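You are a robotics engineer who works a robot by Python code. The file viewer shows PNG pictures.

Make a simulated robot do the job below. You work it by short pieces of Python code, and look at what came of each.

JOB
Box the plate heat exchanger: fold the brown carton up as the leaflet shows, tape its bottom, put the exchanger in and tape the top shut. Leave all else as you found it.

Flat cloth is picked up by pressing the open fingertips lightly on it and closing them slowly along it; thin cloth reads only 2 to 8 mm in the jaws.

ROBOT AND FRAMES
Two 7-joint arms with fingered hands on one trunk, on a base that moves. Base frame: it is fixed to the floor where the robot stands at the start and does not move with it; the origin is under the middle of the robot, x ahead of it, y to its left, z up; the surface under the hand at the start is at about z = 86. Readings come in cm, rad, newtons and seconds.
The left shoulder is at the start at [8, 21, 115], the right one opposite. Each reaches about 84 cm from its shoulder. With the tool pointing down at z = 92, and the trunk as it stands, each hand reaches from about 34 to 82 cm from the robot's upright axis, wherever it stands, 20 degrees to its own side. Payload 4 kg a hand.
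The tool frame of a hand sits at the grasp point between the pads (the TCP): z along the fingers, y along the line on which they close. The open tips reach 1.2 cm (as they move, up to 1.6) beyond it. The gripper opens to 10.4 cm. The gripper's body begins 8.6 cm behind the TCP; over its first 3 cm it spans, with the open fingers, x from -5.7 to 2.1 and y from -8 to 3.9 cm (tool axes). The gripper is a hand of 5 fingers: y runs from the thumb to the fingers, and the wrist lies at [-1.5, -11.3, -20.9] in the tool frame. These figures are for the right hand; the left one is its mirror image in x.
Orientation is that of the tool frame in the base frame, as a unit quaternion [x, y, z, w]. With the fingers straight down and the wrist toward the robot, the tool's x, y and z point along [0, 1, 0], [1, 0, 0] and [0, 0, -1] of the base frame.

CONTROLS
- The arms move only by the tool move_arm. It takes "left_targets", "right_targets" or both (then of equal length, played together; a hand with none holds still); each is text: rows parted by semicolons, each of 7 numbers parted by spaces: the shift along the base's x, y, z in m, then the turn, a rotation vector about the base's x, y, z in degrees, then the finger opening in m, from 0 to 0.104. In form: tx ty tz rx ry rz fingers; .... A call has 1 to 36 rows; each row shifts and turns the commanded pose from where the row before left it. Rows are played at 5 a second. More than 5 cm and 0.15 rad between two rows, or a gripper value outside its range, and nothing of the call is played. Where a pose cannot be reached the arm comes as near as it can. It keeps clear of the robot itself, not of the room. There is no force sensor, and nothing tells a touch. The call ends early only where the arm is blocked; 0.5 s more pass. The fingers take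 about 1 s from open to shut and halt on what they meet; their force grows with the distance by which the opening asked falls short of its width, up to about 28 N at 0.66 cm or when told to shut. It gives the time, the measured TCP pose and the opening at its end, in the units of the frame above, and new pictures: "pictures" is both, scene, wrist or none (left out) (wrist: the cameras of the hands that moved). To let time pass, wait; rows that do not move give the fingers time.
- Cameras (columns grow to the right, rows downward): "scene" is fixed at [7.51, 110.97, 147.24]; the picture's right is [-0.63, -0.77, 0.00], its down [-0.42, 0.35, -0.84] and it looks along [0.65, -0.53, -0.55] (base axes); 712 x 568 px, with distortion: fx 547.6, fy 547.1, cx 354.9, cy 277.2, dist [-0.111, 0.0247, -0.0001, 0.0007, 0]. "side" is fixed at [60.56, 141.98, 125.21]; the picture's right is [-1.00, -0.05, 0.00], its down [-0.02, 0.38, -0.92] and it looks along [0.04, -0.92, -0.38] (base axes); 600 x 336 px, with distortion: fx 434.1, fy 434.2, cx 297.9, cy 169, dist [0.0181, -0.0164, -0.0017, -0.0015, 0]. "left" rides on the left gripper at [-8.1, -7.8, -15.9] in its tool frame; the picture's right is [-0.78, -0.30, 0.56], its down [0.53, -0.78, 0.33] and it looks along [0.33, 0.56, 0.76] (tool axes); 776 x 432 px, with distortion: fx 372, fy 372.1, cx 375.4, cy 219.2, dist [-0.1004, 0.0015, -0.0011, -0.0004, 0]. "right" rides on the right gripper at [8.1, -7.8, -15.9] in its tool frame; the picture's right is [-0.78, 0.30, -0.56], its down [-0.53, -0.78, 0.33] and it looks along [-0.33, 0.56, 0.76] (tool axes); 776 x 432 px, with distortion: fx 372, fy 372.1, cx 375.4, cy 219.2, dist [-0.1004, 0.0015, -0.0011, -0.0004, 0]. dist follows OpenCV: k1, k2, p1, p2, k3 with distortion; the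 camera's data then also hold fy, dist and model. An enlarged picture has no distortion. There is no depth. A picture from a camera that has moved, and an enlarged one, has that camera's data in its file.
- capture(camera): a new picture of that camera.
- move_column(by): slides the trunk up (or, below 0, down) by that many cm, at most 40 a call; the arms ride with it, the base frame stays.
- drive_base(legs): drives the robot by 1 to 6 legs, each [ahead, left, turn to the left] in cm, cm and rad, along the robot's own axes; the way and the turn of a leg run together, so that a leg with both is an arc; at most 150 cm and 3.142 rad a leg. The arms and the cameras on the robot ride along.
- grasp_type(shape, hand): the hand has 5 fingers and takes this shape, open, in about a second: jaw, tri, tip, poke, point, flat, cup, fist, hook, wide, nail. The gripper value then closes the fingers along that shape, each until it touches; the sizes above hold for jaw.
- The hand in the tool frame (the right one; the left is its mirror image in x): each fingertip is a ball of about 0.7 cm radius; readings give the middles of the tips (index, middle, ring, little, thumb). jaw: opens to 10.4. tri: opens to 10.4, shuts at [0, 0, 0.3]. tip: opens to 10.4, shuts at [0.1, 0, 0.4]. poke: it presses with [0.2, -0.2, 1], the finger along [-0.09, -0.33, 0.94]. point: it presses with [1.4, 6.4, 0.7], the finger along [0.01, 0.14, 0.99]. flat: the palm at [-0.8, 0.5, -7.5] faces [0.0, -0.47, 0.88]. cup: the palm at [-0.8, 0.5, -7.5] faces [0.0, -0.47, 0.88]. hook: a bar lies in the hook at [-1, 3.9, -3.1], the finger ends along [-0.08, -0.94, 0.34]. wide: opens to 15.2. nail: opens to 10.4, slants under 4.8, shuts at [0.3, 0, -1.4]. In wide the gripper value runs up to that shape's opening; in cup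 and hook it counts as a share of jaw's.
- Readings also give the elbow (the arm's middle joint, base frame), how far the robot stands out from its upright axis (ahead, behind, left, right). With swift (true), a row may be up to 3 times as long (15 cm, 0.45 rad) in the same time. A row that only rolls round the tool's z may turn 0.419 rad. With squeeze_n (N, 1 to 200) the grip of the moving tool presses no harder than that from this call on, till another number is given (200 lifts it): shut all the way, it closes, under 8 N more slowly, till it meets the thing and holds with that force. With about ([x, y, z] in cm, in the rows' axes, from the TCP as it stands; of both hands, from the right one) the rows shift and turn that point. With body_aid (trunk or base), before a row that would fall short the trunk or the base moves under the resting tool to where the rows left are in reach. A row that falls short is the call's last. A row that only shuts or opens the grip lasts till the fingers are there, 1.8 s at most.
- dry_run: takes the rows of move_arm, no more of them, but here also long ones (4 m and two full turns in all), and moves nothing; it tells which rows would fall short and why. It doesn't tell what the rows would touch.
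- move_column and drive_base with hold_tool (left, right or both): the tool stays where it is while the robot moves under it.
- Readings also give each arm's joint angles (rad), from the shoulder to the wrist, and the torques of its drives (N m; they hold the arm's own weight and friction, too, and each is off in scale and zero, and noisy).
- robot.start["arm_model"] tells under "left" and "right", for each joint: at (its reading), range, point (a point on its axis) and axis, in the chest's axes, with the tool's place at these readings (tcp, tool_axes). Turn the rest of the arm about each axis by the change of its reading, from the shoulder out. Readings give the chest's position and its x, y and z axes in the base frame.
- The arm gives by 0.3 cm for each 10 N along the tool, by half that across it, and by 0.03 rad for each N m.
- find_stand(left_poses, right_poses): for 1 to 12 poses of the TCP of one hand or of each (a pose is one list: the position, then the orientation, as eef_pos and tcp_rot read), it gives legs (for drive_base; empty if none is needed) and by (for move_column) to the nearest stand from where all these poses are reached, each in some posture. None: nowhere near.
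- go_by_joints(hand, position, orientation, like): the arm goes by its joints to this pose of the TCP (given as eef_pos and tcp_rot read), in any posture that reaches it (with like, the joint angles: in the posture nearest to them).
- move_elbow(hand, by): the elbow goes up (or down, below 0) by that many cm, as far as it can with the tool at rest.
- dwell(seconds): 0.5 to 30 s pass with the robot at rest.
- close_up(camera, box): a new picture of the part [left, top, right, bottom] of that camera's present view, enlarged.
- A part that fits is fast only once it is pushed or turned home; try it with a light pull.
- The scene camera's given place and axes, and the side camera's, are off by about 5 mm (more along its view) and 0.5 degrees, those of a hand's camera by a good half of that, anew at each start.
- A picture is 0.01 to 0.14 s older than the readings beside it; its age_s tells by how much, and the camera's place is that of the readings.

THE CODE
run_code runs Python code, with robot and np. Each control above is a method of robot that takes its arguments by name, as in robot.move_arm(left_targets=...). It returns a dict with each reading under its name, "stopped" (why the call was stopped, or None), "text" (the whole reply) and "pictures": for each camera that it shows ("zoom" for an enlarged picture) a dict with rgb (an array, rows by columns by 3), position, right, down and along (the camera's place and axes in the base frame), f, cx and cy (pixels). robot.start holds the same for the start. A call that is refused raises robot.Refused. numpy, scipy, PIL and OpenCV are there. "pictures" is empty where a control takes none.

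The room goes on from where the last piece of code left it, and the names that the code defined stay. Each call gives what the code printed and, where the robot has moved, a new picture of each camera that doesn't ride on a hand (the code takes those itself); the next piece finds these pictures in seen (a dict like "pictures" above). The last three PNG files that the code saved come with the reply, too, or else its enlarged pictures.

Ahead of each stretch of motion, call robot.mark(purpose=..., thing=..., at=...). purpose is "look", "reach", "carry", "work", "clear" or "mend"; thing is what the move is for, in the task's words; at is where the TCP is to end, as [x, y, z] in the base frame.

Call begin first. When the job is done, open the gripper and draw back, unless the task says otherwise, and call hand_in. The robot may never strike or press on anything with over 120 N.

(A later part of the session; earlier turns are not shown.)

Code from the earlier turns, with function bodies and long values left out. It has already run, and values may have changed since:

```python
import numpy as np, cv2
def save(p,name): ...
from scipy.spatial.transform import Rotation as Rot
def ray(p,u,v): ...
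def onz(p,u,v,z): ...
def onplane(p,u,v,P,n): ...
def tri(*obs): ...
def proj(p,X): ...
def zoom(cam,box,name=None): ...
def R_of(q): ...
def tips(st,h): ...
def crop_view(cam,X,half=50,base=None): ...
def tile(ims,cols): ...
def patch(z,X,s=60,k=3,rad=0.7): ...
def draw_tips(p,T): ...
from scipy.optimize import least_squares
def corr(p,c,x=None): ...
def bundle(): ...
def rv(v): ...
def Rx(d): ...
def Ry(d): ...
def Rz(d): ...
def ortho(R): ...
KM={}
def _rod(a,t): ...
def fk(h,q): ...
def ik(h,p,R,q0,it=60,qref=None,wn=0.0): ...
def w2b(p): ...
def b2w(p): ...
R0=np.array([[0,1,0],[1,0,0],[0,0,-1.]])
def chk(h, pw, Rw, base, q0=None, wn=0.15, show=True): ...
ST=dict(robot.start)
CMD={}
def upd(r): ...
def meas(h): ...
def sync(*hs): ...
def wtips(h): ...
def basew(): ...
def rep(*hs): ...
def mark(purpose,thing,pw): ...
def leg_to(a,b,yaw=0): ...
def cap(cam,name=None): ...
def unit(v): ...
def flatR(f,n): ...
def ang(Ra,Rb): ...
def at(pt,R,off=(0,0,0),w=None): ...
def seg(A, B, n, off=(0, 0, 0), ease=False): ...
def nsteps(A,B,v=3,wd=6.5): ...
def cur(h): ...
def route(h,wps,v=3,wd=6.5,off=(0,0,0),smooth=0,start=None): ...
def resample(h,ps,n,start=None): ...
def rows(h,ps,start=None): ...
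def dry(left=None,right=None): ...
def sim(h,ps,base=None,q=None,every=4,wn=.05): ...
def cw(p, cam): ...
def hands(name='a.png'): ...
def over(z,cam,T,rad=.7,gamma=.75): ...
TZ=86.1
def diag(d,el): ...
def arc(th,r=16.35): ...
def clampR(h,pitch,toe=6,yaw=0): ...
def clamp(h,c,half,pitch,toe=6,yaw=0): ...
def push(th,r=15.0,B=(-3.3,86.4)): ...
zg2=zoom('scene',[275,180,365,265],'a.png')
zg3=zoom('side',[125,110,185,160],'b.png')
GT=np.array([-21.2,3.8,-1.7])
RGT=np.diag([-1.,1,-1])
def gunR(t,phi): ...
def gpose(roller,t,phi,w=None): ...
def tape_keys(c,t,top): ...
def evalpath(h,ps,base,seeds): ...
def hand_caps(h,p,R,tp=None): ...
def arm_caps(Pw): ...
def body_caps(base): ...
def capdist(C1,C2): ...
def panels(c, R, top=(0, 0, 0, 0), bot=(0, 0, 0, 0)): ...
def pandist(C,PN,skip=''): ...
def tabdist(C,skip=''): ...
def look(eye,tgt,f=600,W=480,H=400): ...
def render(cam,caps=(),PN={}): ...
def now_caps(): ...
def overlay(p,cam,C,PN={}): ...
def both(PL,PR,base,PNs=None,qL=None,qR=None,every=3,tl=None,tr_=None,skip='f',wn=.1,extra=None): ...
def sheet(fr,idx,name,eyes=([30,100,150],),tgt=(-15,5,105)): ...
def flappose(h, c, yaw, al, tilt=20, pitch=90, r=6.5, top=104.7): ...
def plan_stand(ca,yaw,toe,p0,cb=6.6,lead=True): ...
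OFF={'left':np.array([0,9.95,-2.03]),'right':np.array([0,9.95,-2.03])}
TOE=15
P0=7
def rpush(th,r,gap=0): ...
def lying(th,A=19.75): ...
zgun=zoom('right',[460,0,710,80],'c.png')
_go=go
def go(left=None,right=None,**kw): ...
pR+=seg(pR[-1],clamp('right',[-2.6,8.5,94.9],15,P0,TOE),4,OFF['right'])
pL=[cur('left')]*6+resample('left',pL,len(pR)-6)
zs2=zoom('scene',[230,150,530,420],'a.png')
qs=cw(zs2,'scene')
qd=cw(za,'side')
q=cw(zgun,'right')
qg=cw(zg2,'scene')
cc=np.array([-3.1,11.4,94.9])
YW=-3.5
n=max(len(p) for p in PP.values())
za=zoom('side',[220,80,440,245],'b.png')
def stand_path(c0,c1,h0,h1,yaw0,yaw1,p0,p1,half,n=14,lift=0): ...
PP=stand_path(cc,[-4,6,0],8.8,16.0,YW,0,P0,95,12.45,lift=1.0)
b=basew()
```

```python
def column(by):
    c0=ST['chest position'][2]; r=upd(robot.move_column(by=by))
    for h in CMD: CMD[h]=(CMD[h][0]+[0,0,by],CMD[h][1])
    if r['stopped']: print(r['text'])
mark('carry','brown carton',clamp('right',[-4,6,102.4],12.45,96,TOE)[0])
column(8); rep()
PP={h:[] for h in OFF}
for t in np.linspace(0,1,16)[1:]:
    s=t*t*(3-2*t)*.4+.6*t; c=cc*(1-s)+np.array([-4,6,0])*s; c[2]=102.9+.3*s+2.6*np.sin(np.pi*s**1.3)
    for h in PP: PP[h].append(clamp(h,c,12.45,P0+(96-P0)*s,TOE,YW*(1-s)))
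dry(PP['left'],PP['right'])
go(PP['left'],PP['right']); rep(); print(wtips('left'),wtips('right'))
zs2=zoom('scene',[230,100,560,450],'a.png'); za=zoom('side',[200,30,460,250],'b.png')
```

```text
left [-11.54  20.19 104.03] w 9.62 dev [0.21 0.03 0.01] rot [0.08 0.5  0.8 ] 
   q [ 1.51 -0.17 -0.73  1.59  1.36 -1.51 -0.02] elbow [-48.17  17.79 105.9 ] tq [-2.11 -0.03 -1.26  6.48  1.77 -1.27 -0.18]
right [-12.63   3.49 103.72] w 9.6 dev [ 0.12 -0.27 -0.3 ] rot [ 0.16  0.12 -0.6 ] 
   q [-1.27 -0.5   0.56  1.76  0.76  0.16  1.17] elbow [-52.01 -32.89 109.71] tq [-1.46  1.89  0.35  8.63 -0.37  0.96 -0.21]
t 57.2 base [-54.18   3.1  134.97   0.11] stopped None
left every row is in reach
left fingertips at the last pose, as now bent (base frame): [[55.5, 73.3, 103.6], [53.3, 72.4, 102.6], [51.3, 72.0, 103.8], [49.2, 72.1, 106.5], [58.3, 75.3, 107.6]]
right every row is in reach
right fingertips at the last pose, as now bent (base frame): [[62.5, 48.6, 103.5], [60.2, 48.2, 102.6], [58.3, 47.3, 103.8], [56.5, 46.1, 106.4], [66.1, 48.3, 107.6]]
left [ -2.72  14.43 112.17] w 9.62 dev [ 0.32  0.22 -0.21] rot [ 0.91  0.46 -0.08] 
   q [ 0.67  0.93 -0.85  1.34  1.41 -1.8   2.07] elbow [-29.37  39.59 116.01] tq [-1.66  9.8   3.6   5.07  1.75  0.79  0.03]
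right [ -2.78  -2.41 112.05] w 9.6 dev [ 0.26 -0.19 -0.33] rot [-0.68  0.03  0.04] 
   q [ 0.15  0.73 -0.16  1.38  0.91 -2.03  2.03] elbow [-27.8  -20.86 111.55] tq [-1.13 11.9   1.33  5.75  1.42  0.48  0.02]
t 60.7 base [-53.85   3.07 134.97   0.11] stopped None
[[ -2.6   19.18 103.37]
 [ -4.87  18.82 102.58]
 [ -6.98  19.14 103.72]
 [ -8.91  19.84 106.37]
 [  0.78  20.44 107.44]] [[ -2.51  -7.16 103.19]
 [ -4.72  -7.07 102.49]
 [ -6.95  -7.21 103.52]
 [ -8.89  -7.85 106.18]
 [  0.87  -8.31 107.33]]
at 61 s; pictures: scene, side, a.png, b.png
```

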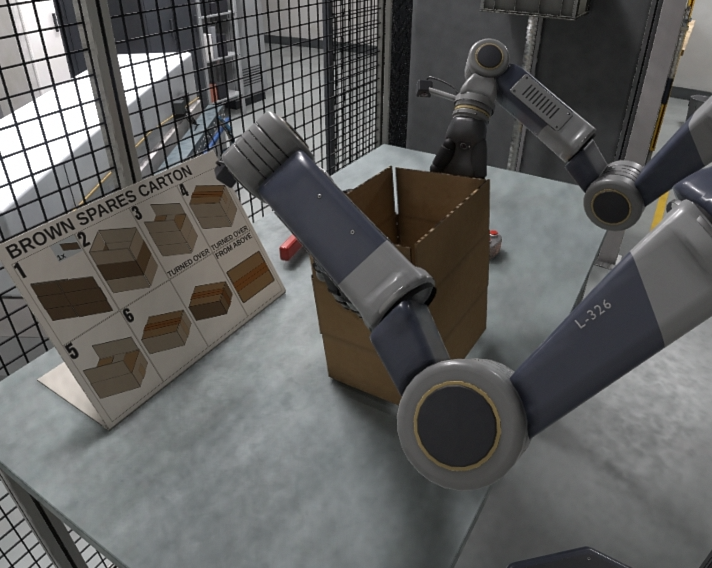

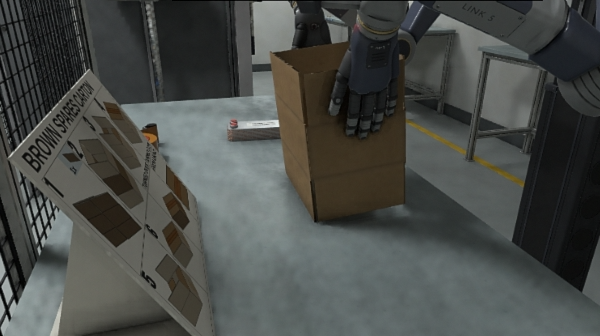

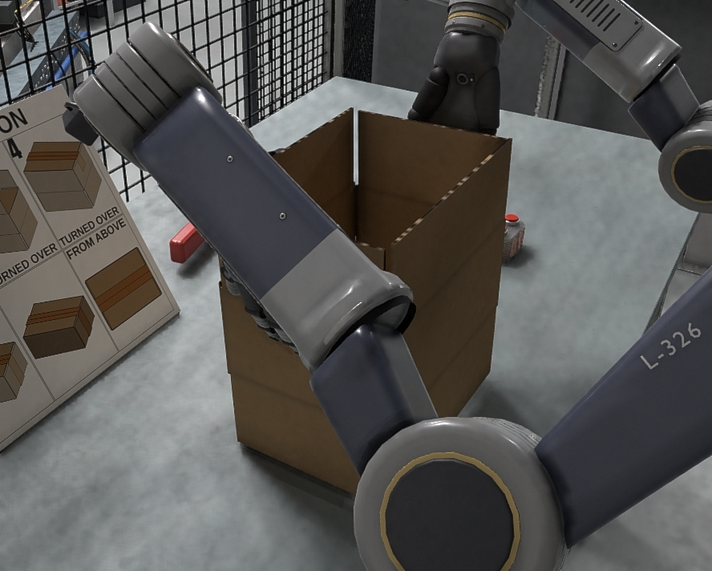

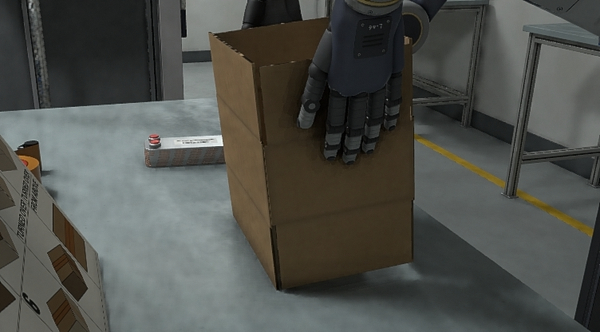

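```python
def fitbox(obs,x0,fixed=None,dims=(8.72,12.1)):
    # obs: (cam, u, v, (sx,sy,z)); x = centre(3), rotvec deg(3), skew deg
    def pt(x,l):
        l=np.array([l[0]*dims[0],l[1]*dims[1],l[2]]); sk=np.radians(x[6]); l=np.array([l[0]*np.cos(sk),l[1]+l[0]*np.sin(sk),l[2]])
        return x[:3]+rv(x[3:6])@l
    x0=np.array(x0,float);free=[i for i in range(7) if not fixed or i not in fixed]
    def res(y):
        x=x0.copy();x[free]=y;r=[]
        for q,u,v,l in obs:
            X=pt(x,l);r+=list((proj(q,X)[0]-[u,v])*((X-q['position'])@q['along'])/q['f'])
        return r
    s=least_squares(res,x0[free]);x=x0.copy();x[free]=s.x;print('fit',x,'res',np.abs(s.fun).max().round(2));return x
qs=cw(zs2,'scene');qd=cw(za,'side');H=13.6
x=fitbox([(qd,279,290,(1,1,-H)),(qd,412,261,(-1,1,-H)),(qd,259,66,(1,1,H)),(qd,411,40,(-1,1,H)),(qd,209,33,(1,-1,H)),(qs,237,443,(1,1,-H)),(qs,355,108,(1,-1,H)),(qs,511,139,(-1,-1,H)),(qs,490,372,(-1,-1,-H))],[-4,6,100,0,0,0,0])
```

```text
fit [ -4.42   5.49 100.33   1.45   4.31   2.91  -1.27] res 0.78
at 61 s; pictures: none, as the robot has not moved
```

```python
OFM={'left':np.array([1.05,10.5,-1.9]),'right':np.array([-1.05,10.55,-1.95])}
def flappose(h,c,yaw,al,toe=15,pitch=88,r=6.5,top=104.7,gap=0,da=-.7):
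    s=1 if h=='right' else -1; a=np.radians(al); o=1.0+gap; u=11.85-r*np.sin(a)+o*np.cos(a); z=top+r*np.cos(a)+o*np.sin(a)
    return at(np.array([c[0],c[1],0])+Rz(yaw)@[da,-s*u,z],clampR(h,pitch,toe,yaw),OFM[h])
c=np.array([-4,6,102.6]);PP={}
for h in OFF:
    PP[h]=seg(cur(h),clamp(h,c,12.45,92,TOE),3,OFF[h]); PP[h]+=[PP[h][-1]]+seg(PP[h][-1],clamp(h,c,14.2,92,TOE),3,OFF[h])
    PP[h]+=seg(PP[h][-1],flappose(h,[-4.3,5.8],1,0,toe=20,pitch=80,gap=1.4),4,OFF[h])
dry(PP['left'],PP['right'])
mark('carry','brown carton',PP['right'][3][0]); go(PP['left'][:4],PP['right'][:4])
mark('reach','short bottom flaps',PP['right'][-1][0]); go(PP['left'][4:],PP['right'][4:]); rep()
zs2=zoom('scene',[230,100,560,450],'a.png'); za=zoom('side',[200,30,460,250],'b.png'); pl4,pr4=hands('c.png')
```

```text
left every row is in reach
left fingertips at the last pose, as now bent (base frame): [[54.6, 74.8, 112.6], [52.7, 73.8, 111.1], [50.4, 73.5, 111.7], [47.7, 73.6, 113.5], [56.1, 76.9, 117.3]]
right every row is in reach
right fingertips at the last pose, as now bent (base frame): [[63.1, 46.6, 112.6], [61.1, 46.2, 111.2], [58.9, 45.5, 111.6], [56.7, 43.8, 113.5], [65.6, 45.7, 117.3]]
left [ -5.87  16.64 121.61] w 9.62 dev [ 0.05 -0.02  0.25] rot [ 0.39 -0.02 -0.1 ] 
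   q [ 0.83  0.92 -0.75  1.65  1.5  -1.78  2.07] elbow [-32.36  42.   115.24] tq [ 0.04  9.71  3.27  3.29  0.66  0.93 -0.1 ]
right [ -5.37  -5.12 121.44] w 9.6 dev [ 0.18 -0.06  0.04] rot [-0.34 -0.04 -0.22] 
   q [ 0.58  0.83 -0.56  1.66  1.32 -1.85  2.12] elbow [-28.9  -30.54 113.59] tq [-0.89 11.14  3.2   3.54  0.71  0.62  0.03]
t 64.2 base [-54.14   3.08 135.09   0.11] stopped None
at 64 s; pictures: scene, side, a.png, b.png, c.png
```

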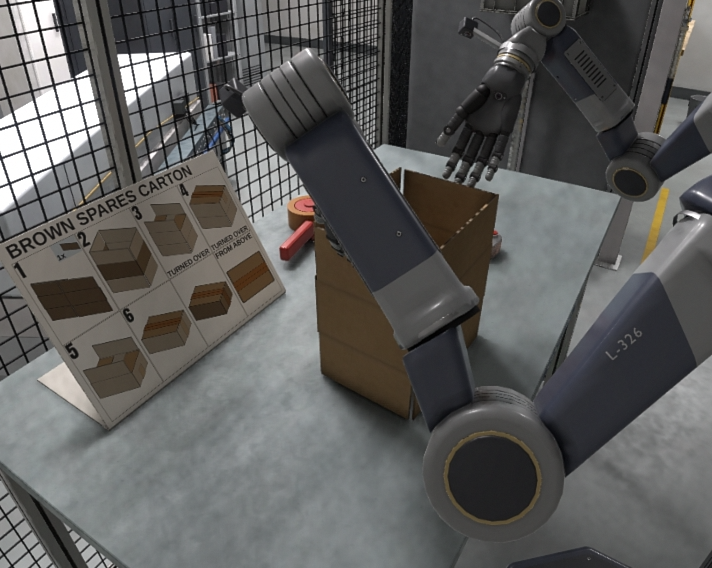

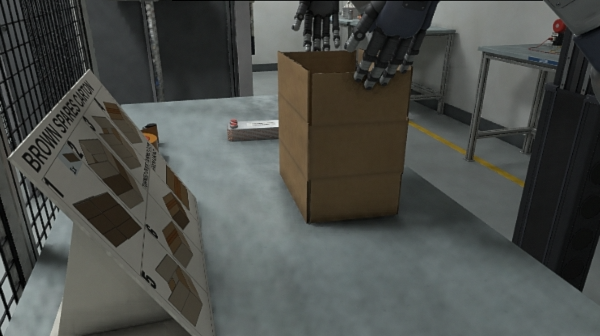

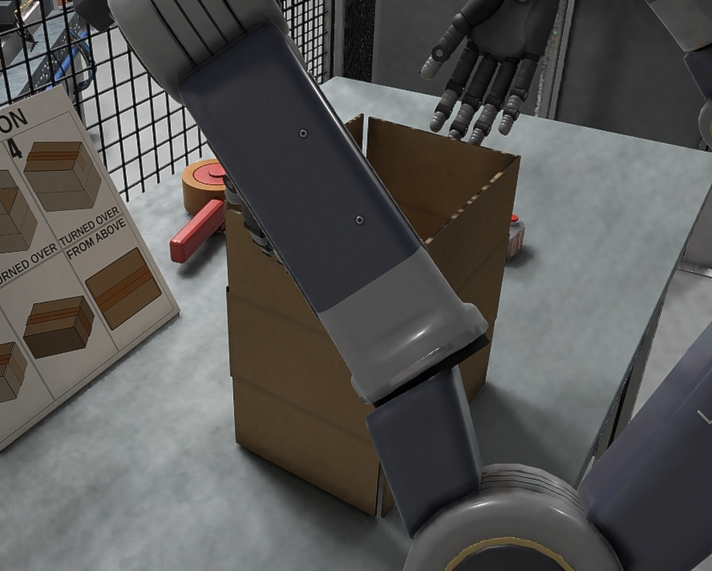

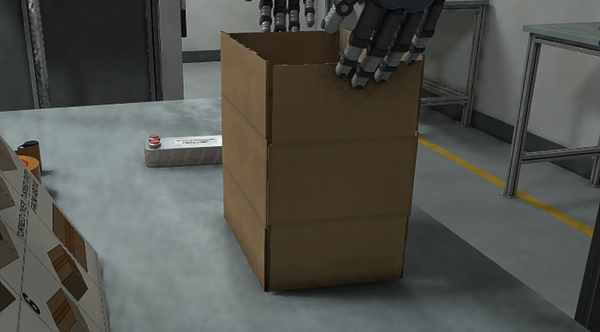

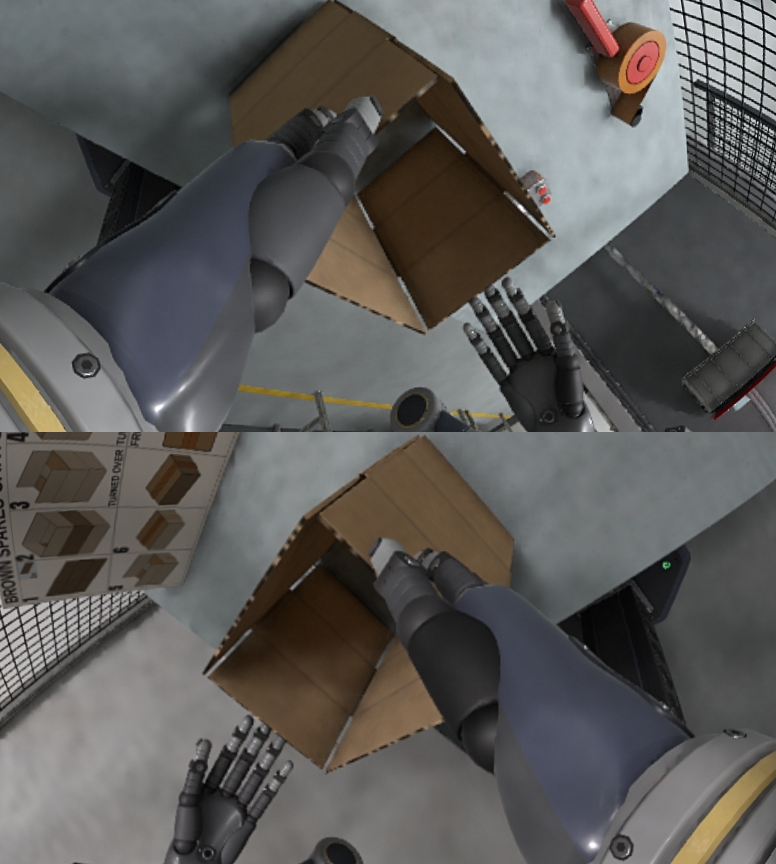

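```python
qs=cw(zs2,'scene');qd=cw(za,'side');ql=cw(pl4,'left');qr=cw(pr4,'right')
obs=[(qd,269,62,(1,1,H)),(qd,221,32,(1,-1,H)),(qd,423,57,(-1,1,H)),(qd,267,290,(1,1,-H)),(qd,404,277,(-1,1,-H)),(qs,365,115,(1,-1,H)),(qs,520,155,(-1,-1,H)),(qs,237,443,(1,1,-H)),(qs,380,516,(-1,1,-H)),
(ql,553,237,(1,-1,H)),(ql,425,332,(-1,-1,H)),(qr,205,240,(1,1,H)),(qr,326,339,(-1,1,H))]
x=fitbox(obs,[-4,6,100,0,0,0,0])
print(tri((qd,221,32),(qs,363,114),(ql,554,236)),tri((qs,520,155),(ql,424,332)),tri((qd,266,58),(qr,204,241)),tri((qd,423,57),(qr,327,340)))
print('hinge',tri((qd,268,143),(qs,227,287)), tri((qd,267,227),(qs,231,376)))
overlay(za,'side',[],panels(x[:3],rv(x[3:6]))).save('a.png')
```

```text
fit [-4.67  5.68 99.53  0.38  0.4   1.26 -3.12] res 0.39
(array([  4.4 ,  -6.21, 113.16]), array([0.18, 0.09, 0.24])) (array([-13.01,  -5.8 , 113.09]), array([0.13, 0.13])) (array([  3.85,  17.08, 113.47]), array([0.1, 0.1])) (array([-13.48,  18.  , 113.17]), array([0.07, 0.07]))
hinge (array([  3.68,  17.76, 104.69]), array([0.14, 0.14])) (array([ 3.65, 17.87, 94.72]), array([0.02, 0.02]))
at 64 s; pictures: a.png
```

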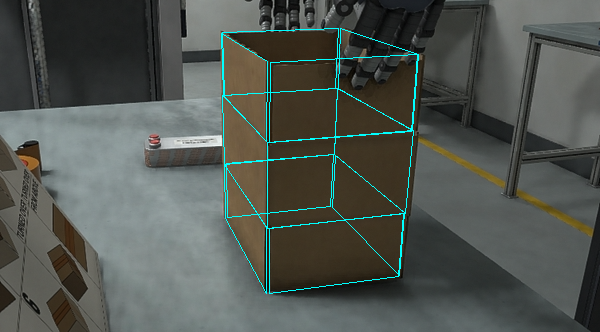

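```python
BC=np.array([-4.65,5.75]);BY=0
als=[0,10,20,31,42,53,64,75,86,95,102]
PP={h:[flappose(h,BC,BY,al,toe=np.interp(al,[0,60,135],[20,20,12]),pitch=80,da=-.2) for al in als] for h in OFF}
PNs=[panels([*BC,99.7],Rz(BY),top=(0,0,al,al)) for al in als]
both(PP['left'],PP['right'],basew(),PNs,skip='',every=5)
mark('work','short bottom flaps',PP['right'][-1][0]); go(PP['left'],PP['right']); rep(); print(wtips('left')[:3],wtips('right')[:3])
pl4,pr4=hands('c.png'); za=zoom('side',[200,30,460,250],'b.png')
```

```text
0 L 0.29(j6) R 0.24(j6) LR (23.9, 'ff') body (26.5, 'ab') tab (22.7, 'u') boxL [('t3', (-0.3, 'f'))] boxR [('t2', (0.0, 'f'))]
5 L 0.55(j6) R 0.50(j6) LR (12.8, 'ff') body (26.3, 'ab') tab (22.5, 'f') boxL [('t3', (-0.1, 'f'))] boxR [('t2', (0.0, 'f'))]
10 L 0.68(j6) R 0.63(j6) LR (8.8, 'ff') body (26.4, 'ab') tab (17.4, 'f') boxL [('t3', (0.2, 'f'))] boxR [('t2', (-0.0, 'f'))]
left [ -5.48   6.87 114.26] w 9.62 dev [ 0.05 -0.02  0.07] rot [ 0.27 -0.23 -0.29] 
   q [ 0.66  0.79 -0.93  1.68  1.25 -1.58  2.15] elbow [-30.89  37.99 112.94] tq [ 0.01  7.64  2.59  3.71  0.44  0.3  -0.04]
right [ -5.49   4.75 114.2 ] w 9.6 dev [ 0.04  0.08 -0.03] rot [-0.16 -0.02  0.09] 
   q [ 0.44  0.73 -0.8   1.68  1.09 -1.59  2.23] elbow [-29.81 -27.23 111.92] tq [-0.23  9.17  2.6   4.31  0.43  0.5   0.06]
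t 66.9 base [-54.13   3.08 135.14   0.11] stopped None
[[ -2.79  11.42 105.77]
 [ -4.68  10.58 104.65]
 [ -7.11  11.41 104.84]] [[ -2.71   0.28 105.73]
 [ -4.93   1.23 104.71]
 [ -7.05   0.25 104.83]]
at 67 s; pictures: scene, side, c.png, b.png
```

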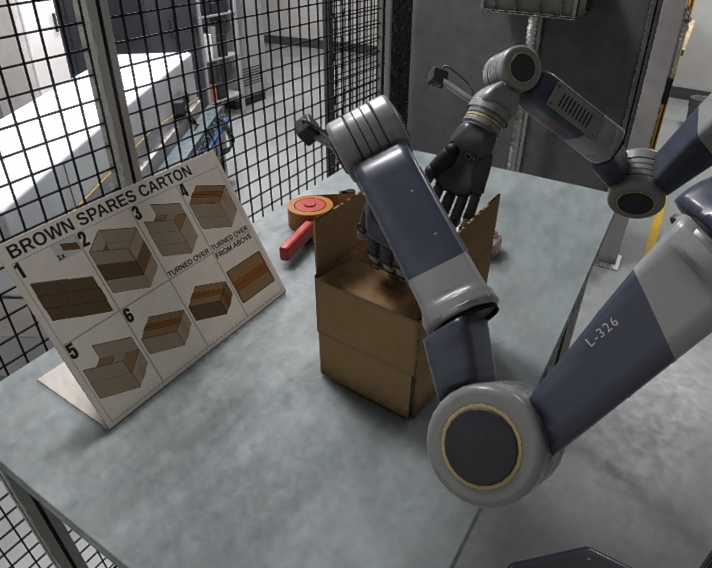

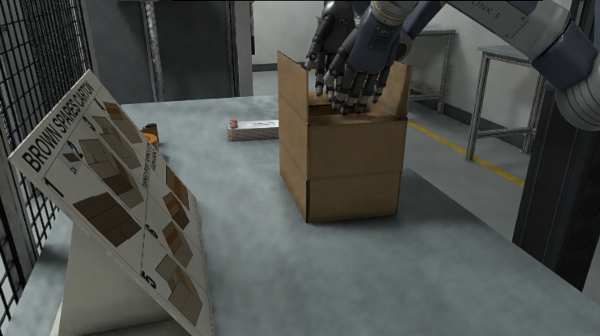

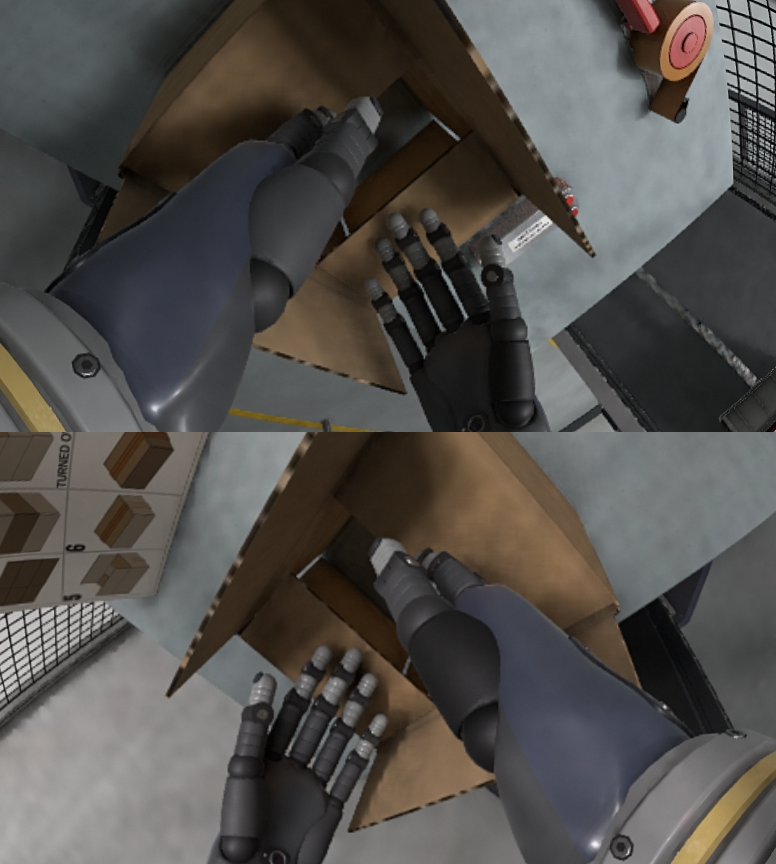

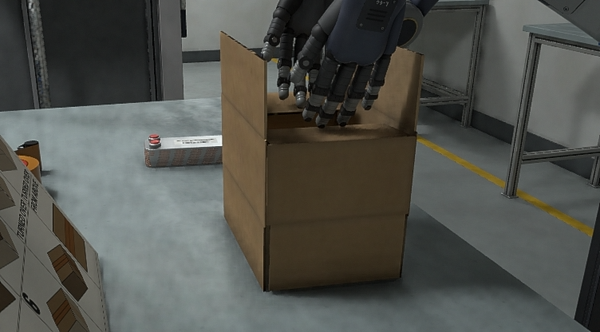

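```python
def devn(h):
    p,R=meas(h); return p-CMD[h][0],np.degrees(Rot.from_matrix(R@CMD[h][1].T).as_rotvec())
def fp(h,al): return flappose(h,BC,BY,al,toe=np.interp(al,[0,60,135],[20,20,12]),pitch=80,da=-.2)
mark('work','short bottom flaps',fp('right',134)[0])
for als in ([108,114,120],[126,131,135]):
    go([fp('left',a) for a in als],[fp('right',a) for a in als]); print(als[-1],devn('left'),devn('right'))
    if max(np.linalg.norm(devn(h)[1]) for h in OFF)>1.2 or max(devn(h)[0][2] for h in OFF)>.4: break
rep(); print(wtips('left')[:3],wtips('right')[:3])
pl4,pr4=hands('c.png'); za=zoom('side',[200,30,460,250],'b.png')
```

```text
120 (array([ 0.01, -0.11,  0.01]), array([-0.41, -0.06,  0.1 ])) (array([-0.14,  0.15,  0.08]), array([0.38, 0.07, 0.06]))
135 (array([-0.09, -0.19, -0.02]), array([-0.34,  0.04,  0.  ])) (array([0.08, 0.09, 0.01]), array([ 0.06, -0.02,  0.06]))
left [ -5.56   7.37 110.39] w 9.62 dev [-0.09 -0.19 -0.02] rot [-0.34  0.04  0.  ] 
   q [ 0.69  0.72 -0.98  1.67  1.15 -1.56  2.1 ] elbow [-32.65  37.65 111.95] tq [ 1.2   8.04  3.12  3.48 -0.3   0.03  0.04]
right [ -5.4    4.09 110.45] w 9.6 dev [0.08 0.09 0.01] rot [ 0.06 -0.02  0.06] 
   q [ 0.46  0.67 -0.84  1.66  1.01 -1.57  2.18] elbow [-31.08 -26.91 110.98] tq [0.49 8.83 2.55 4.52 0.02 0.23 0.07]
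t 69.1 base [-54.15   3.06 135.14   0.11] stopped None
[[ -2.99  12.38 102.13]
 [ -4.94  12.59 100.68]
 [ -7.32  12.35 101.21]] [[ -2.68  -0.88 102.25]
 [ -4.8   -0.85 100.71]
 [ -7.02  -0.91 101.35]]
at 69 s; pictures: scene, side, c.png, b.png
```

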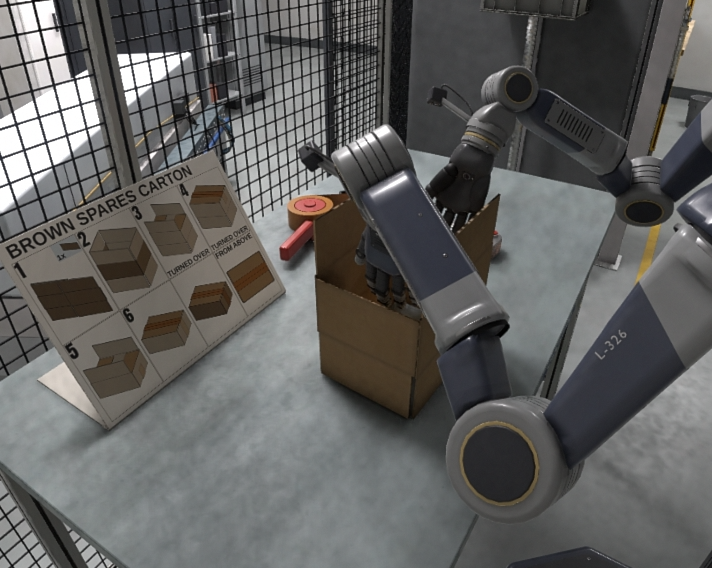

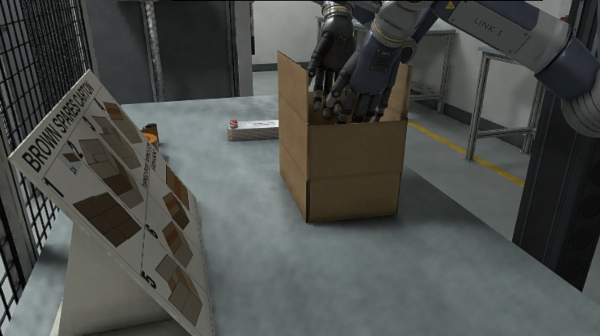

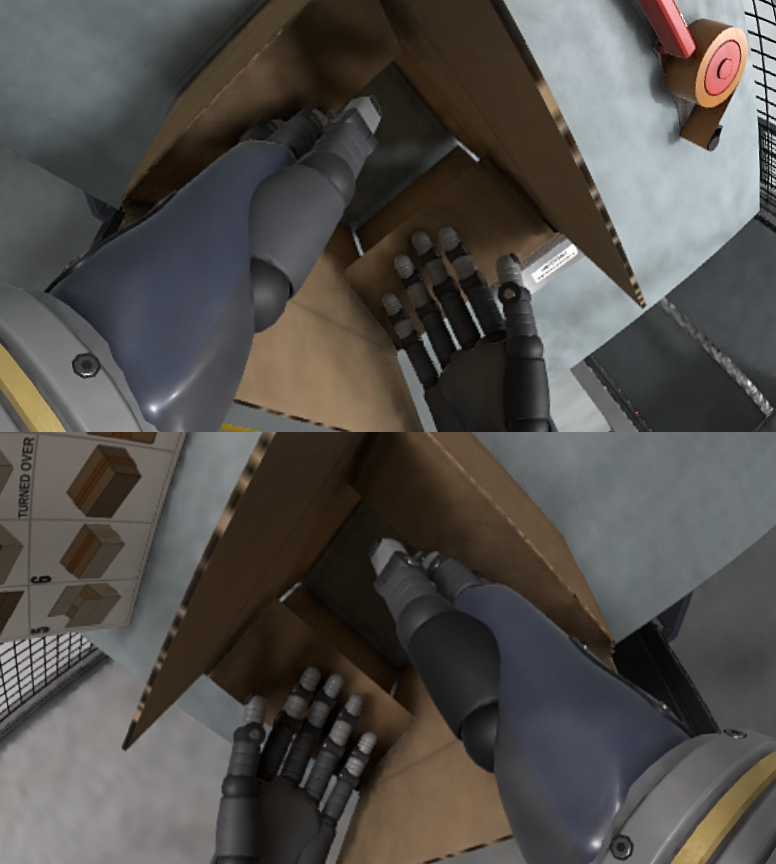

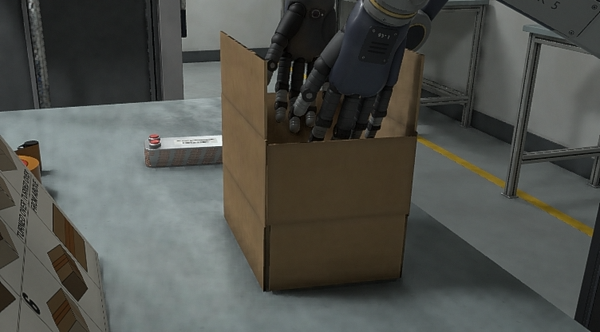

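```python
upd(robot.dwell(seconds=5))
mark('clear','short bottom flaps',fp('right',55)[0])
als=[127,118,108,98,88,78,67,56]
go([fp('left',a) for a in als],[fp('right',a) for a in als]); rep()
pl4,pr4=hands('c.png'); za=zoom('side',[260,40,430,140],'b.png')
```

```text
left [ -5.73   9.58 119.27] w 9.62 dev [-0.16  0.17 -0.05] rot [0.28 0.12 0.31] 
   q [ 0.7   0.85 -0.82  1.7   1.38 -1.67  2.16] elbow [-30.9   38.99 114.67] tq [ 0.24  8.6   3.21  3.88  0.72  0.85 -0.03]
right [ -5.6    2.33 119.34] w 9.6 dev [-0.02  0.18 -0.02] rot [ 0.07 -0.07 -0.09] 
   q [ 0.48  0.79 -0.7   1.71  1.23 -1.67  2.24] elbow [-29.05 -28.65 112.77] tq [-0.19 10.18  3.03  4.22  0.62  0.74 -0.09]
t 76.9 base [-54.09   3.1  135.14   0.11] stopped None
at 77 s; pictures: scene, side, c.png, b.png
```

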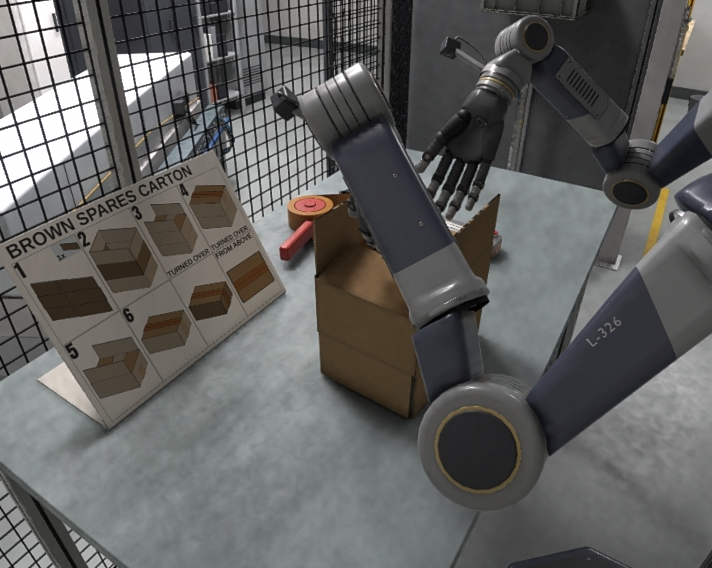

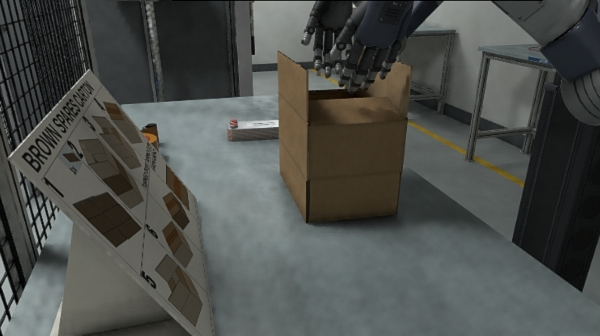

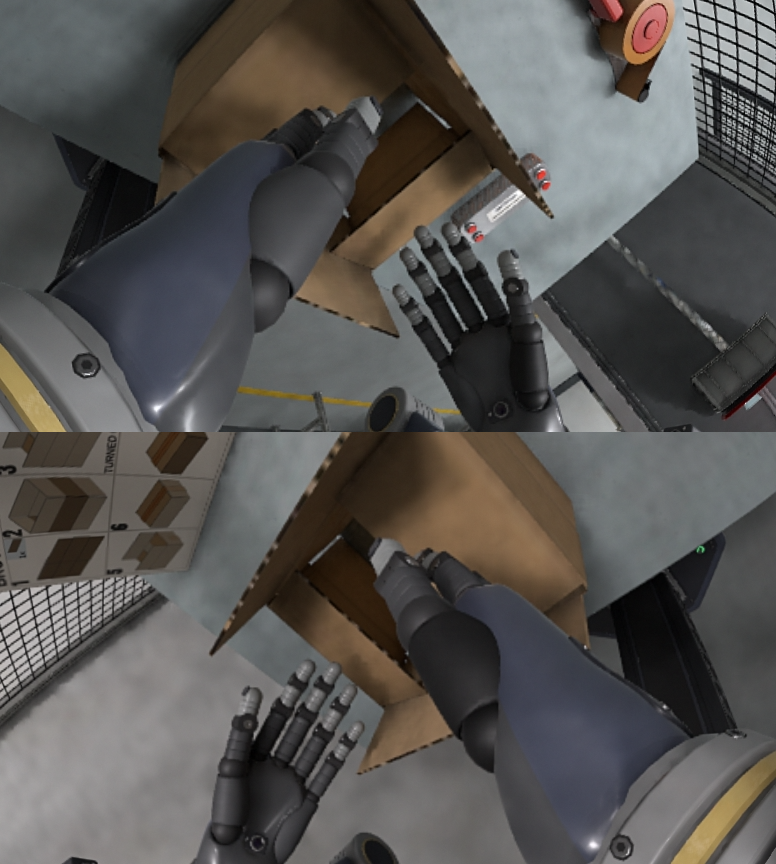

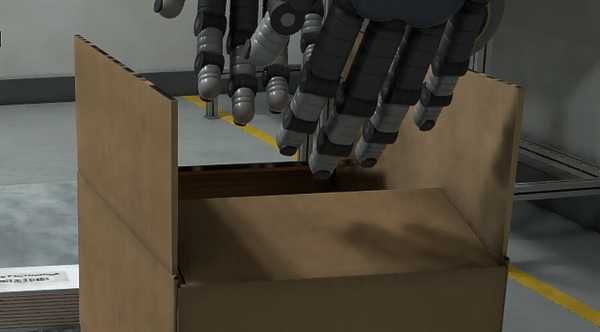

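```python
qd=cw(za,'side');ql=cw(pl4,'left');qr=cw(pr4,'right')
print('left flap tip',tri((qd,441,188),(qr,391,277-0 if 0 else 709-432)),onplane(qd,441,188,[-12.9,0,0],[1,0,0]), onplane(qr,305,135,[3.6,0,0],[1,0,0]))
print('right flap tip',onplane(ql,469,131,[3.8,0,0],[1,0,0]),onplane(ql,332,248,[-12.7,0,0],[1,0,0]))
for al in(60,70,80,90):
    o,e1,e2=panels([*BC,99.7],Rz(0),top=(0,0,al,al))['t3']; o2,f1,f2=panels([*BC,99.7],Rz(0),top=(0,0,al,al))['t2']
    print(al,proj(qd,[o+e2+[0,0,.3],o+e1+e2+[0,0,.3]]).ravel(),proj(qd,[o2+f2+[0,0,.3]]).ravel(),proj(ql,[o2+f2,o2+f1+f2]).ravel())
```

```text
left flap tip (array([-11.79,  13.74, 107.67]), array([0.27, 0.27])) [-12.9   10.8  106.76] [ 3.6  15.48 98.79]
right flap tip [  3.8    1.69 106.3 ] [-12.7    1.39 105.3 ]
60 [144.99 153.19 441.5  139.34] [380.76 110.04] [341.75 278.26 487.38 150.79]
70 [142.32 176.14 434.91 161.51] [383.18 134.53] [333.11 265.16 475.29 138.4 ]
80 [140.72 201.14 430.11 185.63] [384.   159.66] [326.32 252.79 464.3  127.77]
90 [140.19 227.57 427.16 211.09] [383.2  184.47] [321.58 241.7  454.91 119.29]
at 77 s; pictures: none, as the robot has not moved
```

```python
mark('work','short bottom flaps',fp('right',147)[0])
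for als in ([70,84,98,111,123,133,140],[144,147]):
    go([fp('left',a) for a in als],[fp('right',a) for a in als]); print(als[-1],devn('left'),devn('right'))
    if max(np.linalg.norm(devn(h)[1]) for h in OFF)>1.2 or max(devn(h)[0][2] for h in OFF)>.4: break
pl5,pr5=hands('a.png'); last=als[-1]
upd(robot.dwell(seconds=4))
mark('clear','short bottom flaps',fp('right',60)[0])
als=[a for a in [139,129,118,106,94,82,70] if a<last]
go([fp('left',a) for a in als],[fp('right',a) for a in als]); rep()
pl4,pr4=hands('c.png'); za=zoom('side',[260,40,430,140],'b.png')
```

```text
140 (array([-0.01, -0.16,  0.12]), array([-0.17,  0.04, -0.15])) (array([0.  , 0.21, 0.06]), array([ 0.3 , -0.23, -0.07]))
147 (array([-0.01, -0.15,  0.09]), array([-0.24,  0.08, -0.32])) (array([0.02, 0.19, 0.08]), array([ 0.43, -0.01, -0.18]))
left [ -5.67   8.12 118.12] w 9.62 dev [-0.11 -0.17  0.16] rot [ 0.18 -0.11  0.29] 
   q [ 0.68  0.84 -0.86  1.7   1.35 -1.62  2.17] elbow [-30.86  39.02 114.26] tq [-0.34  8.76  3.29  3.42  0.74  1.01 -0.12]
right [ -5.81   3.41 117.96] w 9.6 dev [-0.24  0.14 -0.04] rot [-0.16 -0.16 -0.41] 
   q [ 0.47  0.77 -0.73  1.71  1.19 -1.64  2.25] elbow [-29.16 -27.9  112.18] tq [-0.68 10.92  3.3   4.39  0.58  0.68 -0.06]
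t 85.8 base [-54.07   3.07 135.12   0.11] stopped None
at 86 s; pictures: scene, side, a.png, c.png, b.png
```

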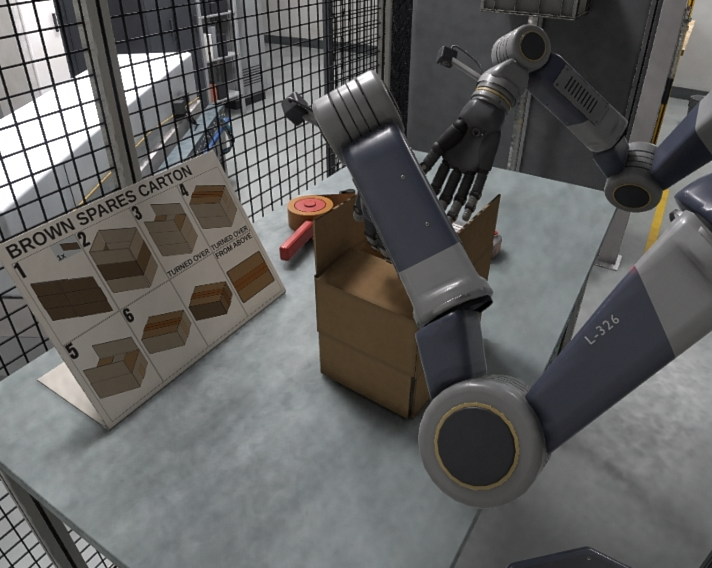

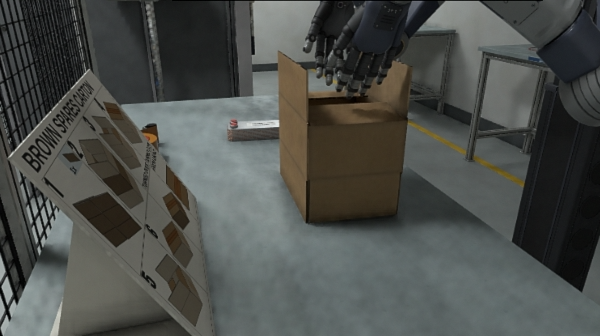

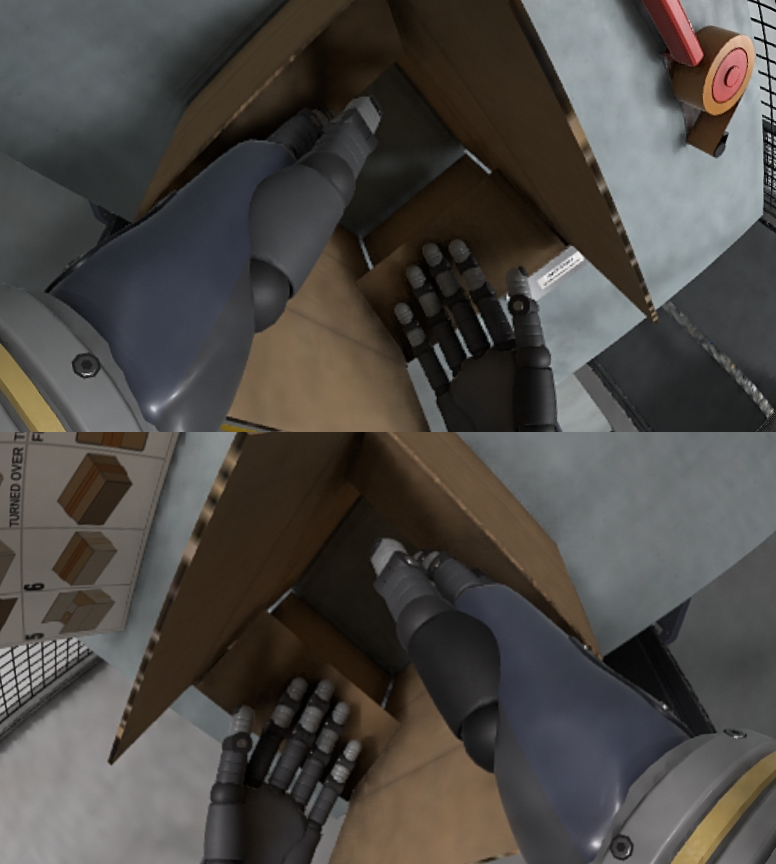

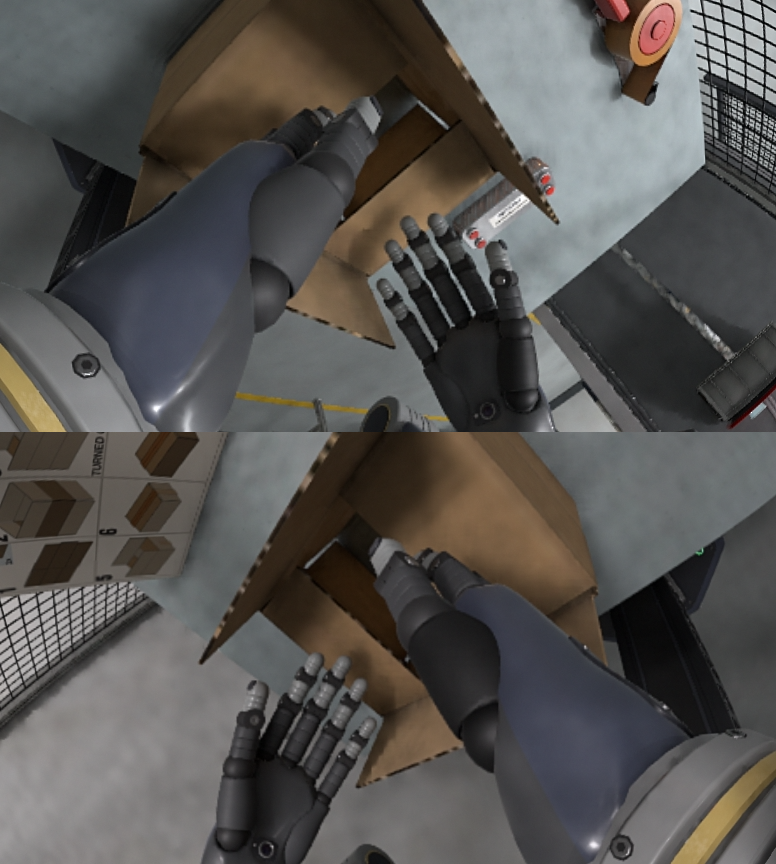

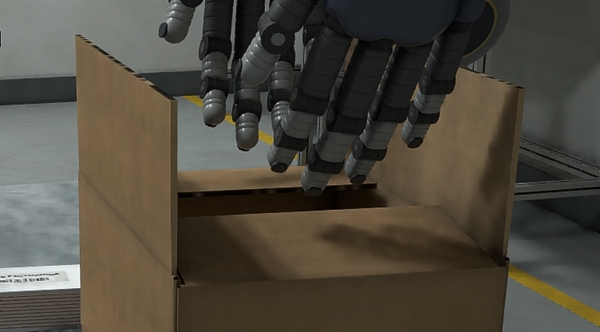

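```python
JO={'right':np.array([[0.6,5.9,0.3],[-1.1,5.9,0.4],[-2.8,6,0],[-4.3,5.7,-1.9],[0,-6,0.2]])}
JS={'right':np.array([[0.6,.7,0.4],[-1.1,.7,0.4],[-2.7,.8,0],[-4.2,1,-1.2],[0,-.8,0.3]])}
JO['left']=JO['right']*[-1,1,1];JS['left']=JS['right']*[-1,1,1]
def jaw(h,w): return JS[h]+(JO[h]-JS[h])*w/10.4
def gun_caps(o,Rg):
    W_=lambda x:o+Rg@np.array(x,float)
    C=[(W_([-17,3.8,0]),W_([-27.6,3.8,0]),1.5,'g'),(W_([0,0,-1.3]),W_([0,0,1.3]),1.2,'c')]
    for a in range(0,360,45): d=2.9*np.array([np.cos(np.radians(a)),np.sin(np.radians(a)),0]);C.append((W_([-10.5,6,0]+d),W_([-10.5,6,.01]+d),2.55,'r'))
    return C
def gun_of(p): Rg=p[1]@RGT.T; return p[0]-Rg@GT,Rg
def down(yaw): return Rz(yaw)@R0
def tape_plan(c,g,top):
    t=Rz(g)@[0,1,0];lat=Rz(g)@[1,0,0];c3=np.array([c[0],c[1],top])
    K=tape_keys(c,t,top);PR=[K[0]]
    for A,B in zip(K,K[1:]): PR+=seg(A,B,2)
    L1=at(c3+t*6+[0,0,1.0],down(g-180+20));L2=at(c3+t*4+lat*9.3+[0,0,1.0],down(g-180+20))
    return [L1]*8+[L2]*(len(PR)-8),PR
for g,ba,bb,cz in [(75,-57,2,132),(90,-54,2,132),(80,-56,2,126),(80,-56,-4,132),(80,-56,8,132)]:
    base=np.array([ba,bb,cz,0]);print('---',g,base)
    PL,PR=tape_plan(BC,g,105.2)
    qL=sim('left',route('left',[PL[0]],start=at([-10,30,115],R0)),base,np.array(KM['left']['at']),0,.1)[-1][0]
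    qR=sim('right',route('right',[PR[0]],start=at([0,-20,110],R0)),base,np.array(KM['right']['at']),0,.1)[-1][0]
    fr,oL,oR=both(PL,PR,base,panels([*BC,99.7],Rz(g),top=(90,90,90,90)),qL,qR,every=4,tl=jaw('left',7),tr_=jaw('right',2),extra=lambda i:gun_caps(*gun_of(PR[i])),skip='fc')
    if g==80 and cz==126: sheet(fr,[2,7,14,20],'a.png',eyes=([30,100,150],[60,-70,150]))
```

```text
--- 75 [-57   2 132   0]
0 L 0.69(j6) R 0.67(j4) LR (11.8, 'fa') body (23.2, 'ab') tab (12.9, 'c') boxL [('t0', (7.0, 'p'))] boxR [('w2', (7.2, 'r'))]
4 L 0.70(j6) R 0.96(j4) LR (11.3, 'pa') body (22.3, 'ab') tab (17.9, 'c') boxL [('t0', (7.0, 'p'))] boxR [('w2', (7.8, 'r'))]
8 L 0.61(j6) R 0.97(j6) LR (5.4, 'fc') body (14.9, 'ab') tab (19.0, 'f') boxL [('t1', (7.0, 'p'))] boxR [('t0', (6.6, 'r'))]
12 L 0.62(j6) R 0.43(j4) LR (2.8, 'fc') body (8.3, 'ab') tab (19.0, 'f') boxL [('t1', (7.0, 'p'))] boxR [('t0', (8.1, 'r'))]
16 L 0.63(j6) R 0.50(j2) LR (8.9, 'fc') body (1.6, 'ab') tab (17.9, 'c') boxL [('t1', (7.0, 'p'))] boxR [('w3', (7.7, 'r'))]
20 L 0.63(j6) R 0.54(j4) LR (6.2, 'fr') body (4.3, 'ab') tab (10.4, 'c') boxL [('t1', (7.0, 'p'))] boxR [('w3', (0.0, 'r'))]
--- 90 [-54   2 132   0]
0 L 0.75(j6) R 0.42(j4) LR (10.3, 'pa') body (23.3, 'cb') tab (12.9, 'c') boxL [('t0', (7.0, 'p'))] boxR [('w2', (7.2, 'r'))]
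4 L 0.76(j4) R 0.80(j4) LR (8.8, 'pa') body (22.4, 'ab') tab (17.9, 'c') boxL [('t0', (7.0, 'p'))] boxR [('w2', (7.8, 'r'))]
8 L 0.72(j6) R 0.74(j6) LR (5.4, 'fc') body (16.5, 'ab') tab (19.0, 'f') boxL [('t1', (7.0, 'p'))] boxR [('t0', (6.6, 'r'))]
12 L 0.74(j6) R 0.40(j4) LR (2.8, 'fc') body (8.9, 'ab') tab (19.0, 'f') boxL [('t1', (7.0, 'p'))] boxR [('t0', (8.1, 'r'))]
16 L 0.75(j6) R 0.37(j4) LR (8.9, 'fc') body (7.6, 'cb') tab (17.9, 'c') boxL [('t1', (7.0, 'p'))] boxR [('w3', (7.7, 'r'))]
20 L 0.75(j6) R 0.44(j4) LR (6.2, 'fr') body (9.7, 'ab') tab (10.4, 'c') boxL [('t1', (7.0, 'p'))] boxR [('w3', (0.0, 'r'))]
--- 80 [-56   2 126   0]
0 L 0.69(j6) R 0.66(j4) LR (9.2, 'fa') body (22.5, 'ab') tab (12.9, 'c') boxL [('t0', (7.0, 'p'))] boxR [('w2', (7.2, 'r'))]
4 L 0.70(j6) R 0.86(j6) LR (8.7, 'pa') body (21.5, 'ab') tab (17.9, 'c') boxL [('t0', (7.0, 'p'))] boxR [('w0', (7.3, 'u'))]
8 L 0.60(j6) R 0.77(j6) LR (5.4, 'fc') body (17.4, 'ab') tab (17.3, 'u') boxL [('t1', (7.0, 'p'))] boxR [('t0', (6.6, 'r'))]
12 L 0.61(j6) R 0.35(j4) LR (2.8, 'fc') body (5.5, 'ab') tab (17.3, 'u') boxL [('t1', (7.0, 'p'))] boxR [('t0', (8.1, 'r'))]
16 L 0.62(j6) R 0.27(j4) LR (8.8, 'ug') body (4.2, 'cb') tab (17.9, 'c') boxL [('t1', (7.0, 'p'))] boxR [('w3', (7.7, 'r'))]
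20 L 0.62(j6) R 0.32(j4) LR (6.2, 'fr') body (7.5, 'cb') tab (10.4, 'c') boxL [('t1', (7.0, 'p'))] boxR [('w3', (0.0, 'r'))]
--- 80 [-56  -4 132   0]
0 L 0.65(j6) R 0.52(j4) LR (13.7, 'fa') body (22.5, 'ab') tab (12.9, 'c') boxL [('t0', (7.0, 'p'))] boxR [('w2', (7.2, 'r'))]
4 L 0.68(j6) R 0.85(j4) LR (12.1, 'fc') body (21.3, 'ab') tab (17.9, 'c') boxL [('t0', (7.0, 'p'))] boxR [('w2', (7.8, 'r'))]
8 L 0.59(j6) R 1.04(j1) LR (5.4, 'fc') body (13.8, 'ab') tab (19.0, 'f') boxL [('t1', (7.0, 'p'))] boxR [('t0', (6.6, 'r'))]
12 L 0.61(j6) R 0.51(j4) LR (2.8, 'fc') body (6.9, 'ab') tab (19.0, 'f') boxL [('t1', (7.0, 'p'))] boxR [('t0', (8.1, 'r'))]
16 L 0.61(j6) R 0.00(j7) LR (6.9, 'ug') body (4.0, 'cb') tab (17.9, 'c') boxL [('t1', (7.0, 'p'))] boxR [('w3', (7.7, 'r'))]
20 L 0.62(j6) R 0.00(j1) ERR0.5 LR (6.2, 'fr') body (9.6, 'ab') tab (10.4, 'c') boxL [('t1', (7.0, 'p'))] boxR [('w3', (0.0, 'r'))]
--- 80 [-56   8 132   0]
0 L 0.78(j6) R 0.59(j4) LR (9.0, 'pa') body (24.0, 'ab') tab (12.9, 'c') boxL [('t0', (7.0, 'p'))] boxR [('w2', (7.2, 'r'))]
4 L 0.79(j6) R 0.82(j6) LR (8.1, 'pa') body (23.3, 'ab') tab (17.9, 'c') boxL [('t0', (7.0, 'p'))] boxR [('w2', (7.8, 'r'))]
8 L 0.71(j6) R 0.74(j6) LR (5.4, 'fc') body (17.7, 'ab') tab (19.0, 'f') boxL [('t1', (7.0, 'p'))] boxR [('t0', (6.6, 'r'))]
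12 L 0.72(j6) R 0.35(j4) LR (2.8, 'fc') body (10.0, 'ab') tab (19.0, 'f') boxL [('t1', (7.0, 'p'))] boxR [('t0', (8.1, 'r'))]
16 L 0.72(j6) R 0.35(j2) LR (8.9, 'fc') body (7.1, 'cb') tab (17.9, 'c') boxL [('t1', (7.0, 'p'))] boxR [('w3', (7.7, 'r'))]
20 L 0.73(j6) R 0.42(j4) LR (6.2, 'fr') body (12.0, 'cb') tab (10.4, 'c') boxL [('t1', (7.0, 'p'))] boxR [('w3', (0.0, 'r'))]
at 86 s; pictures: a.png
```

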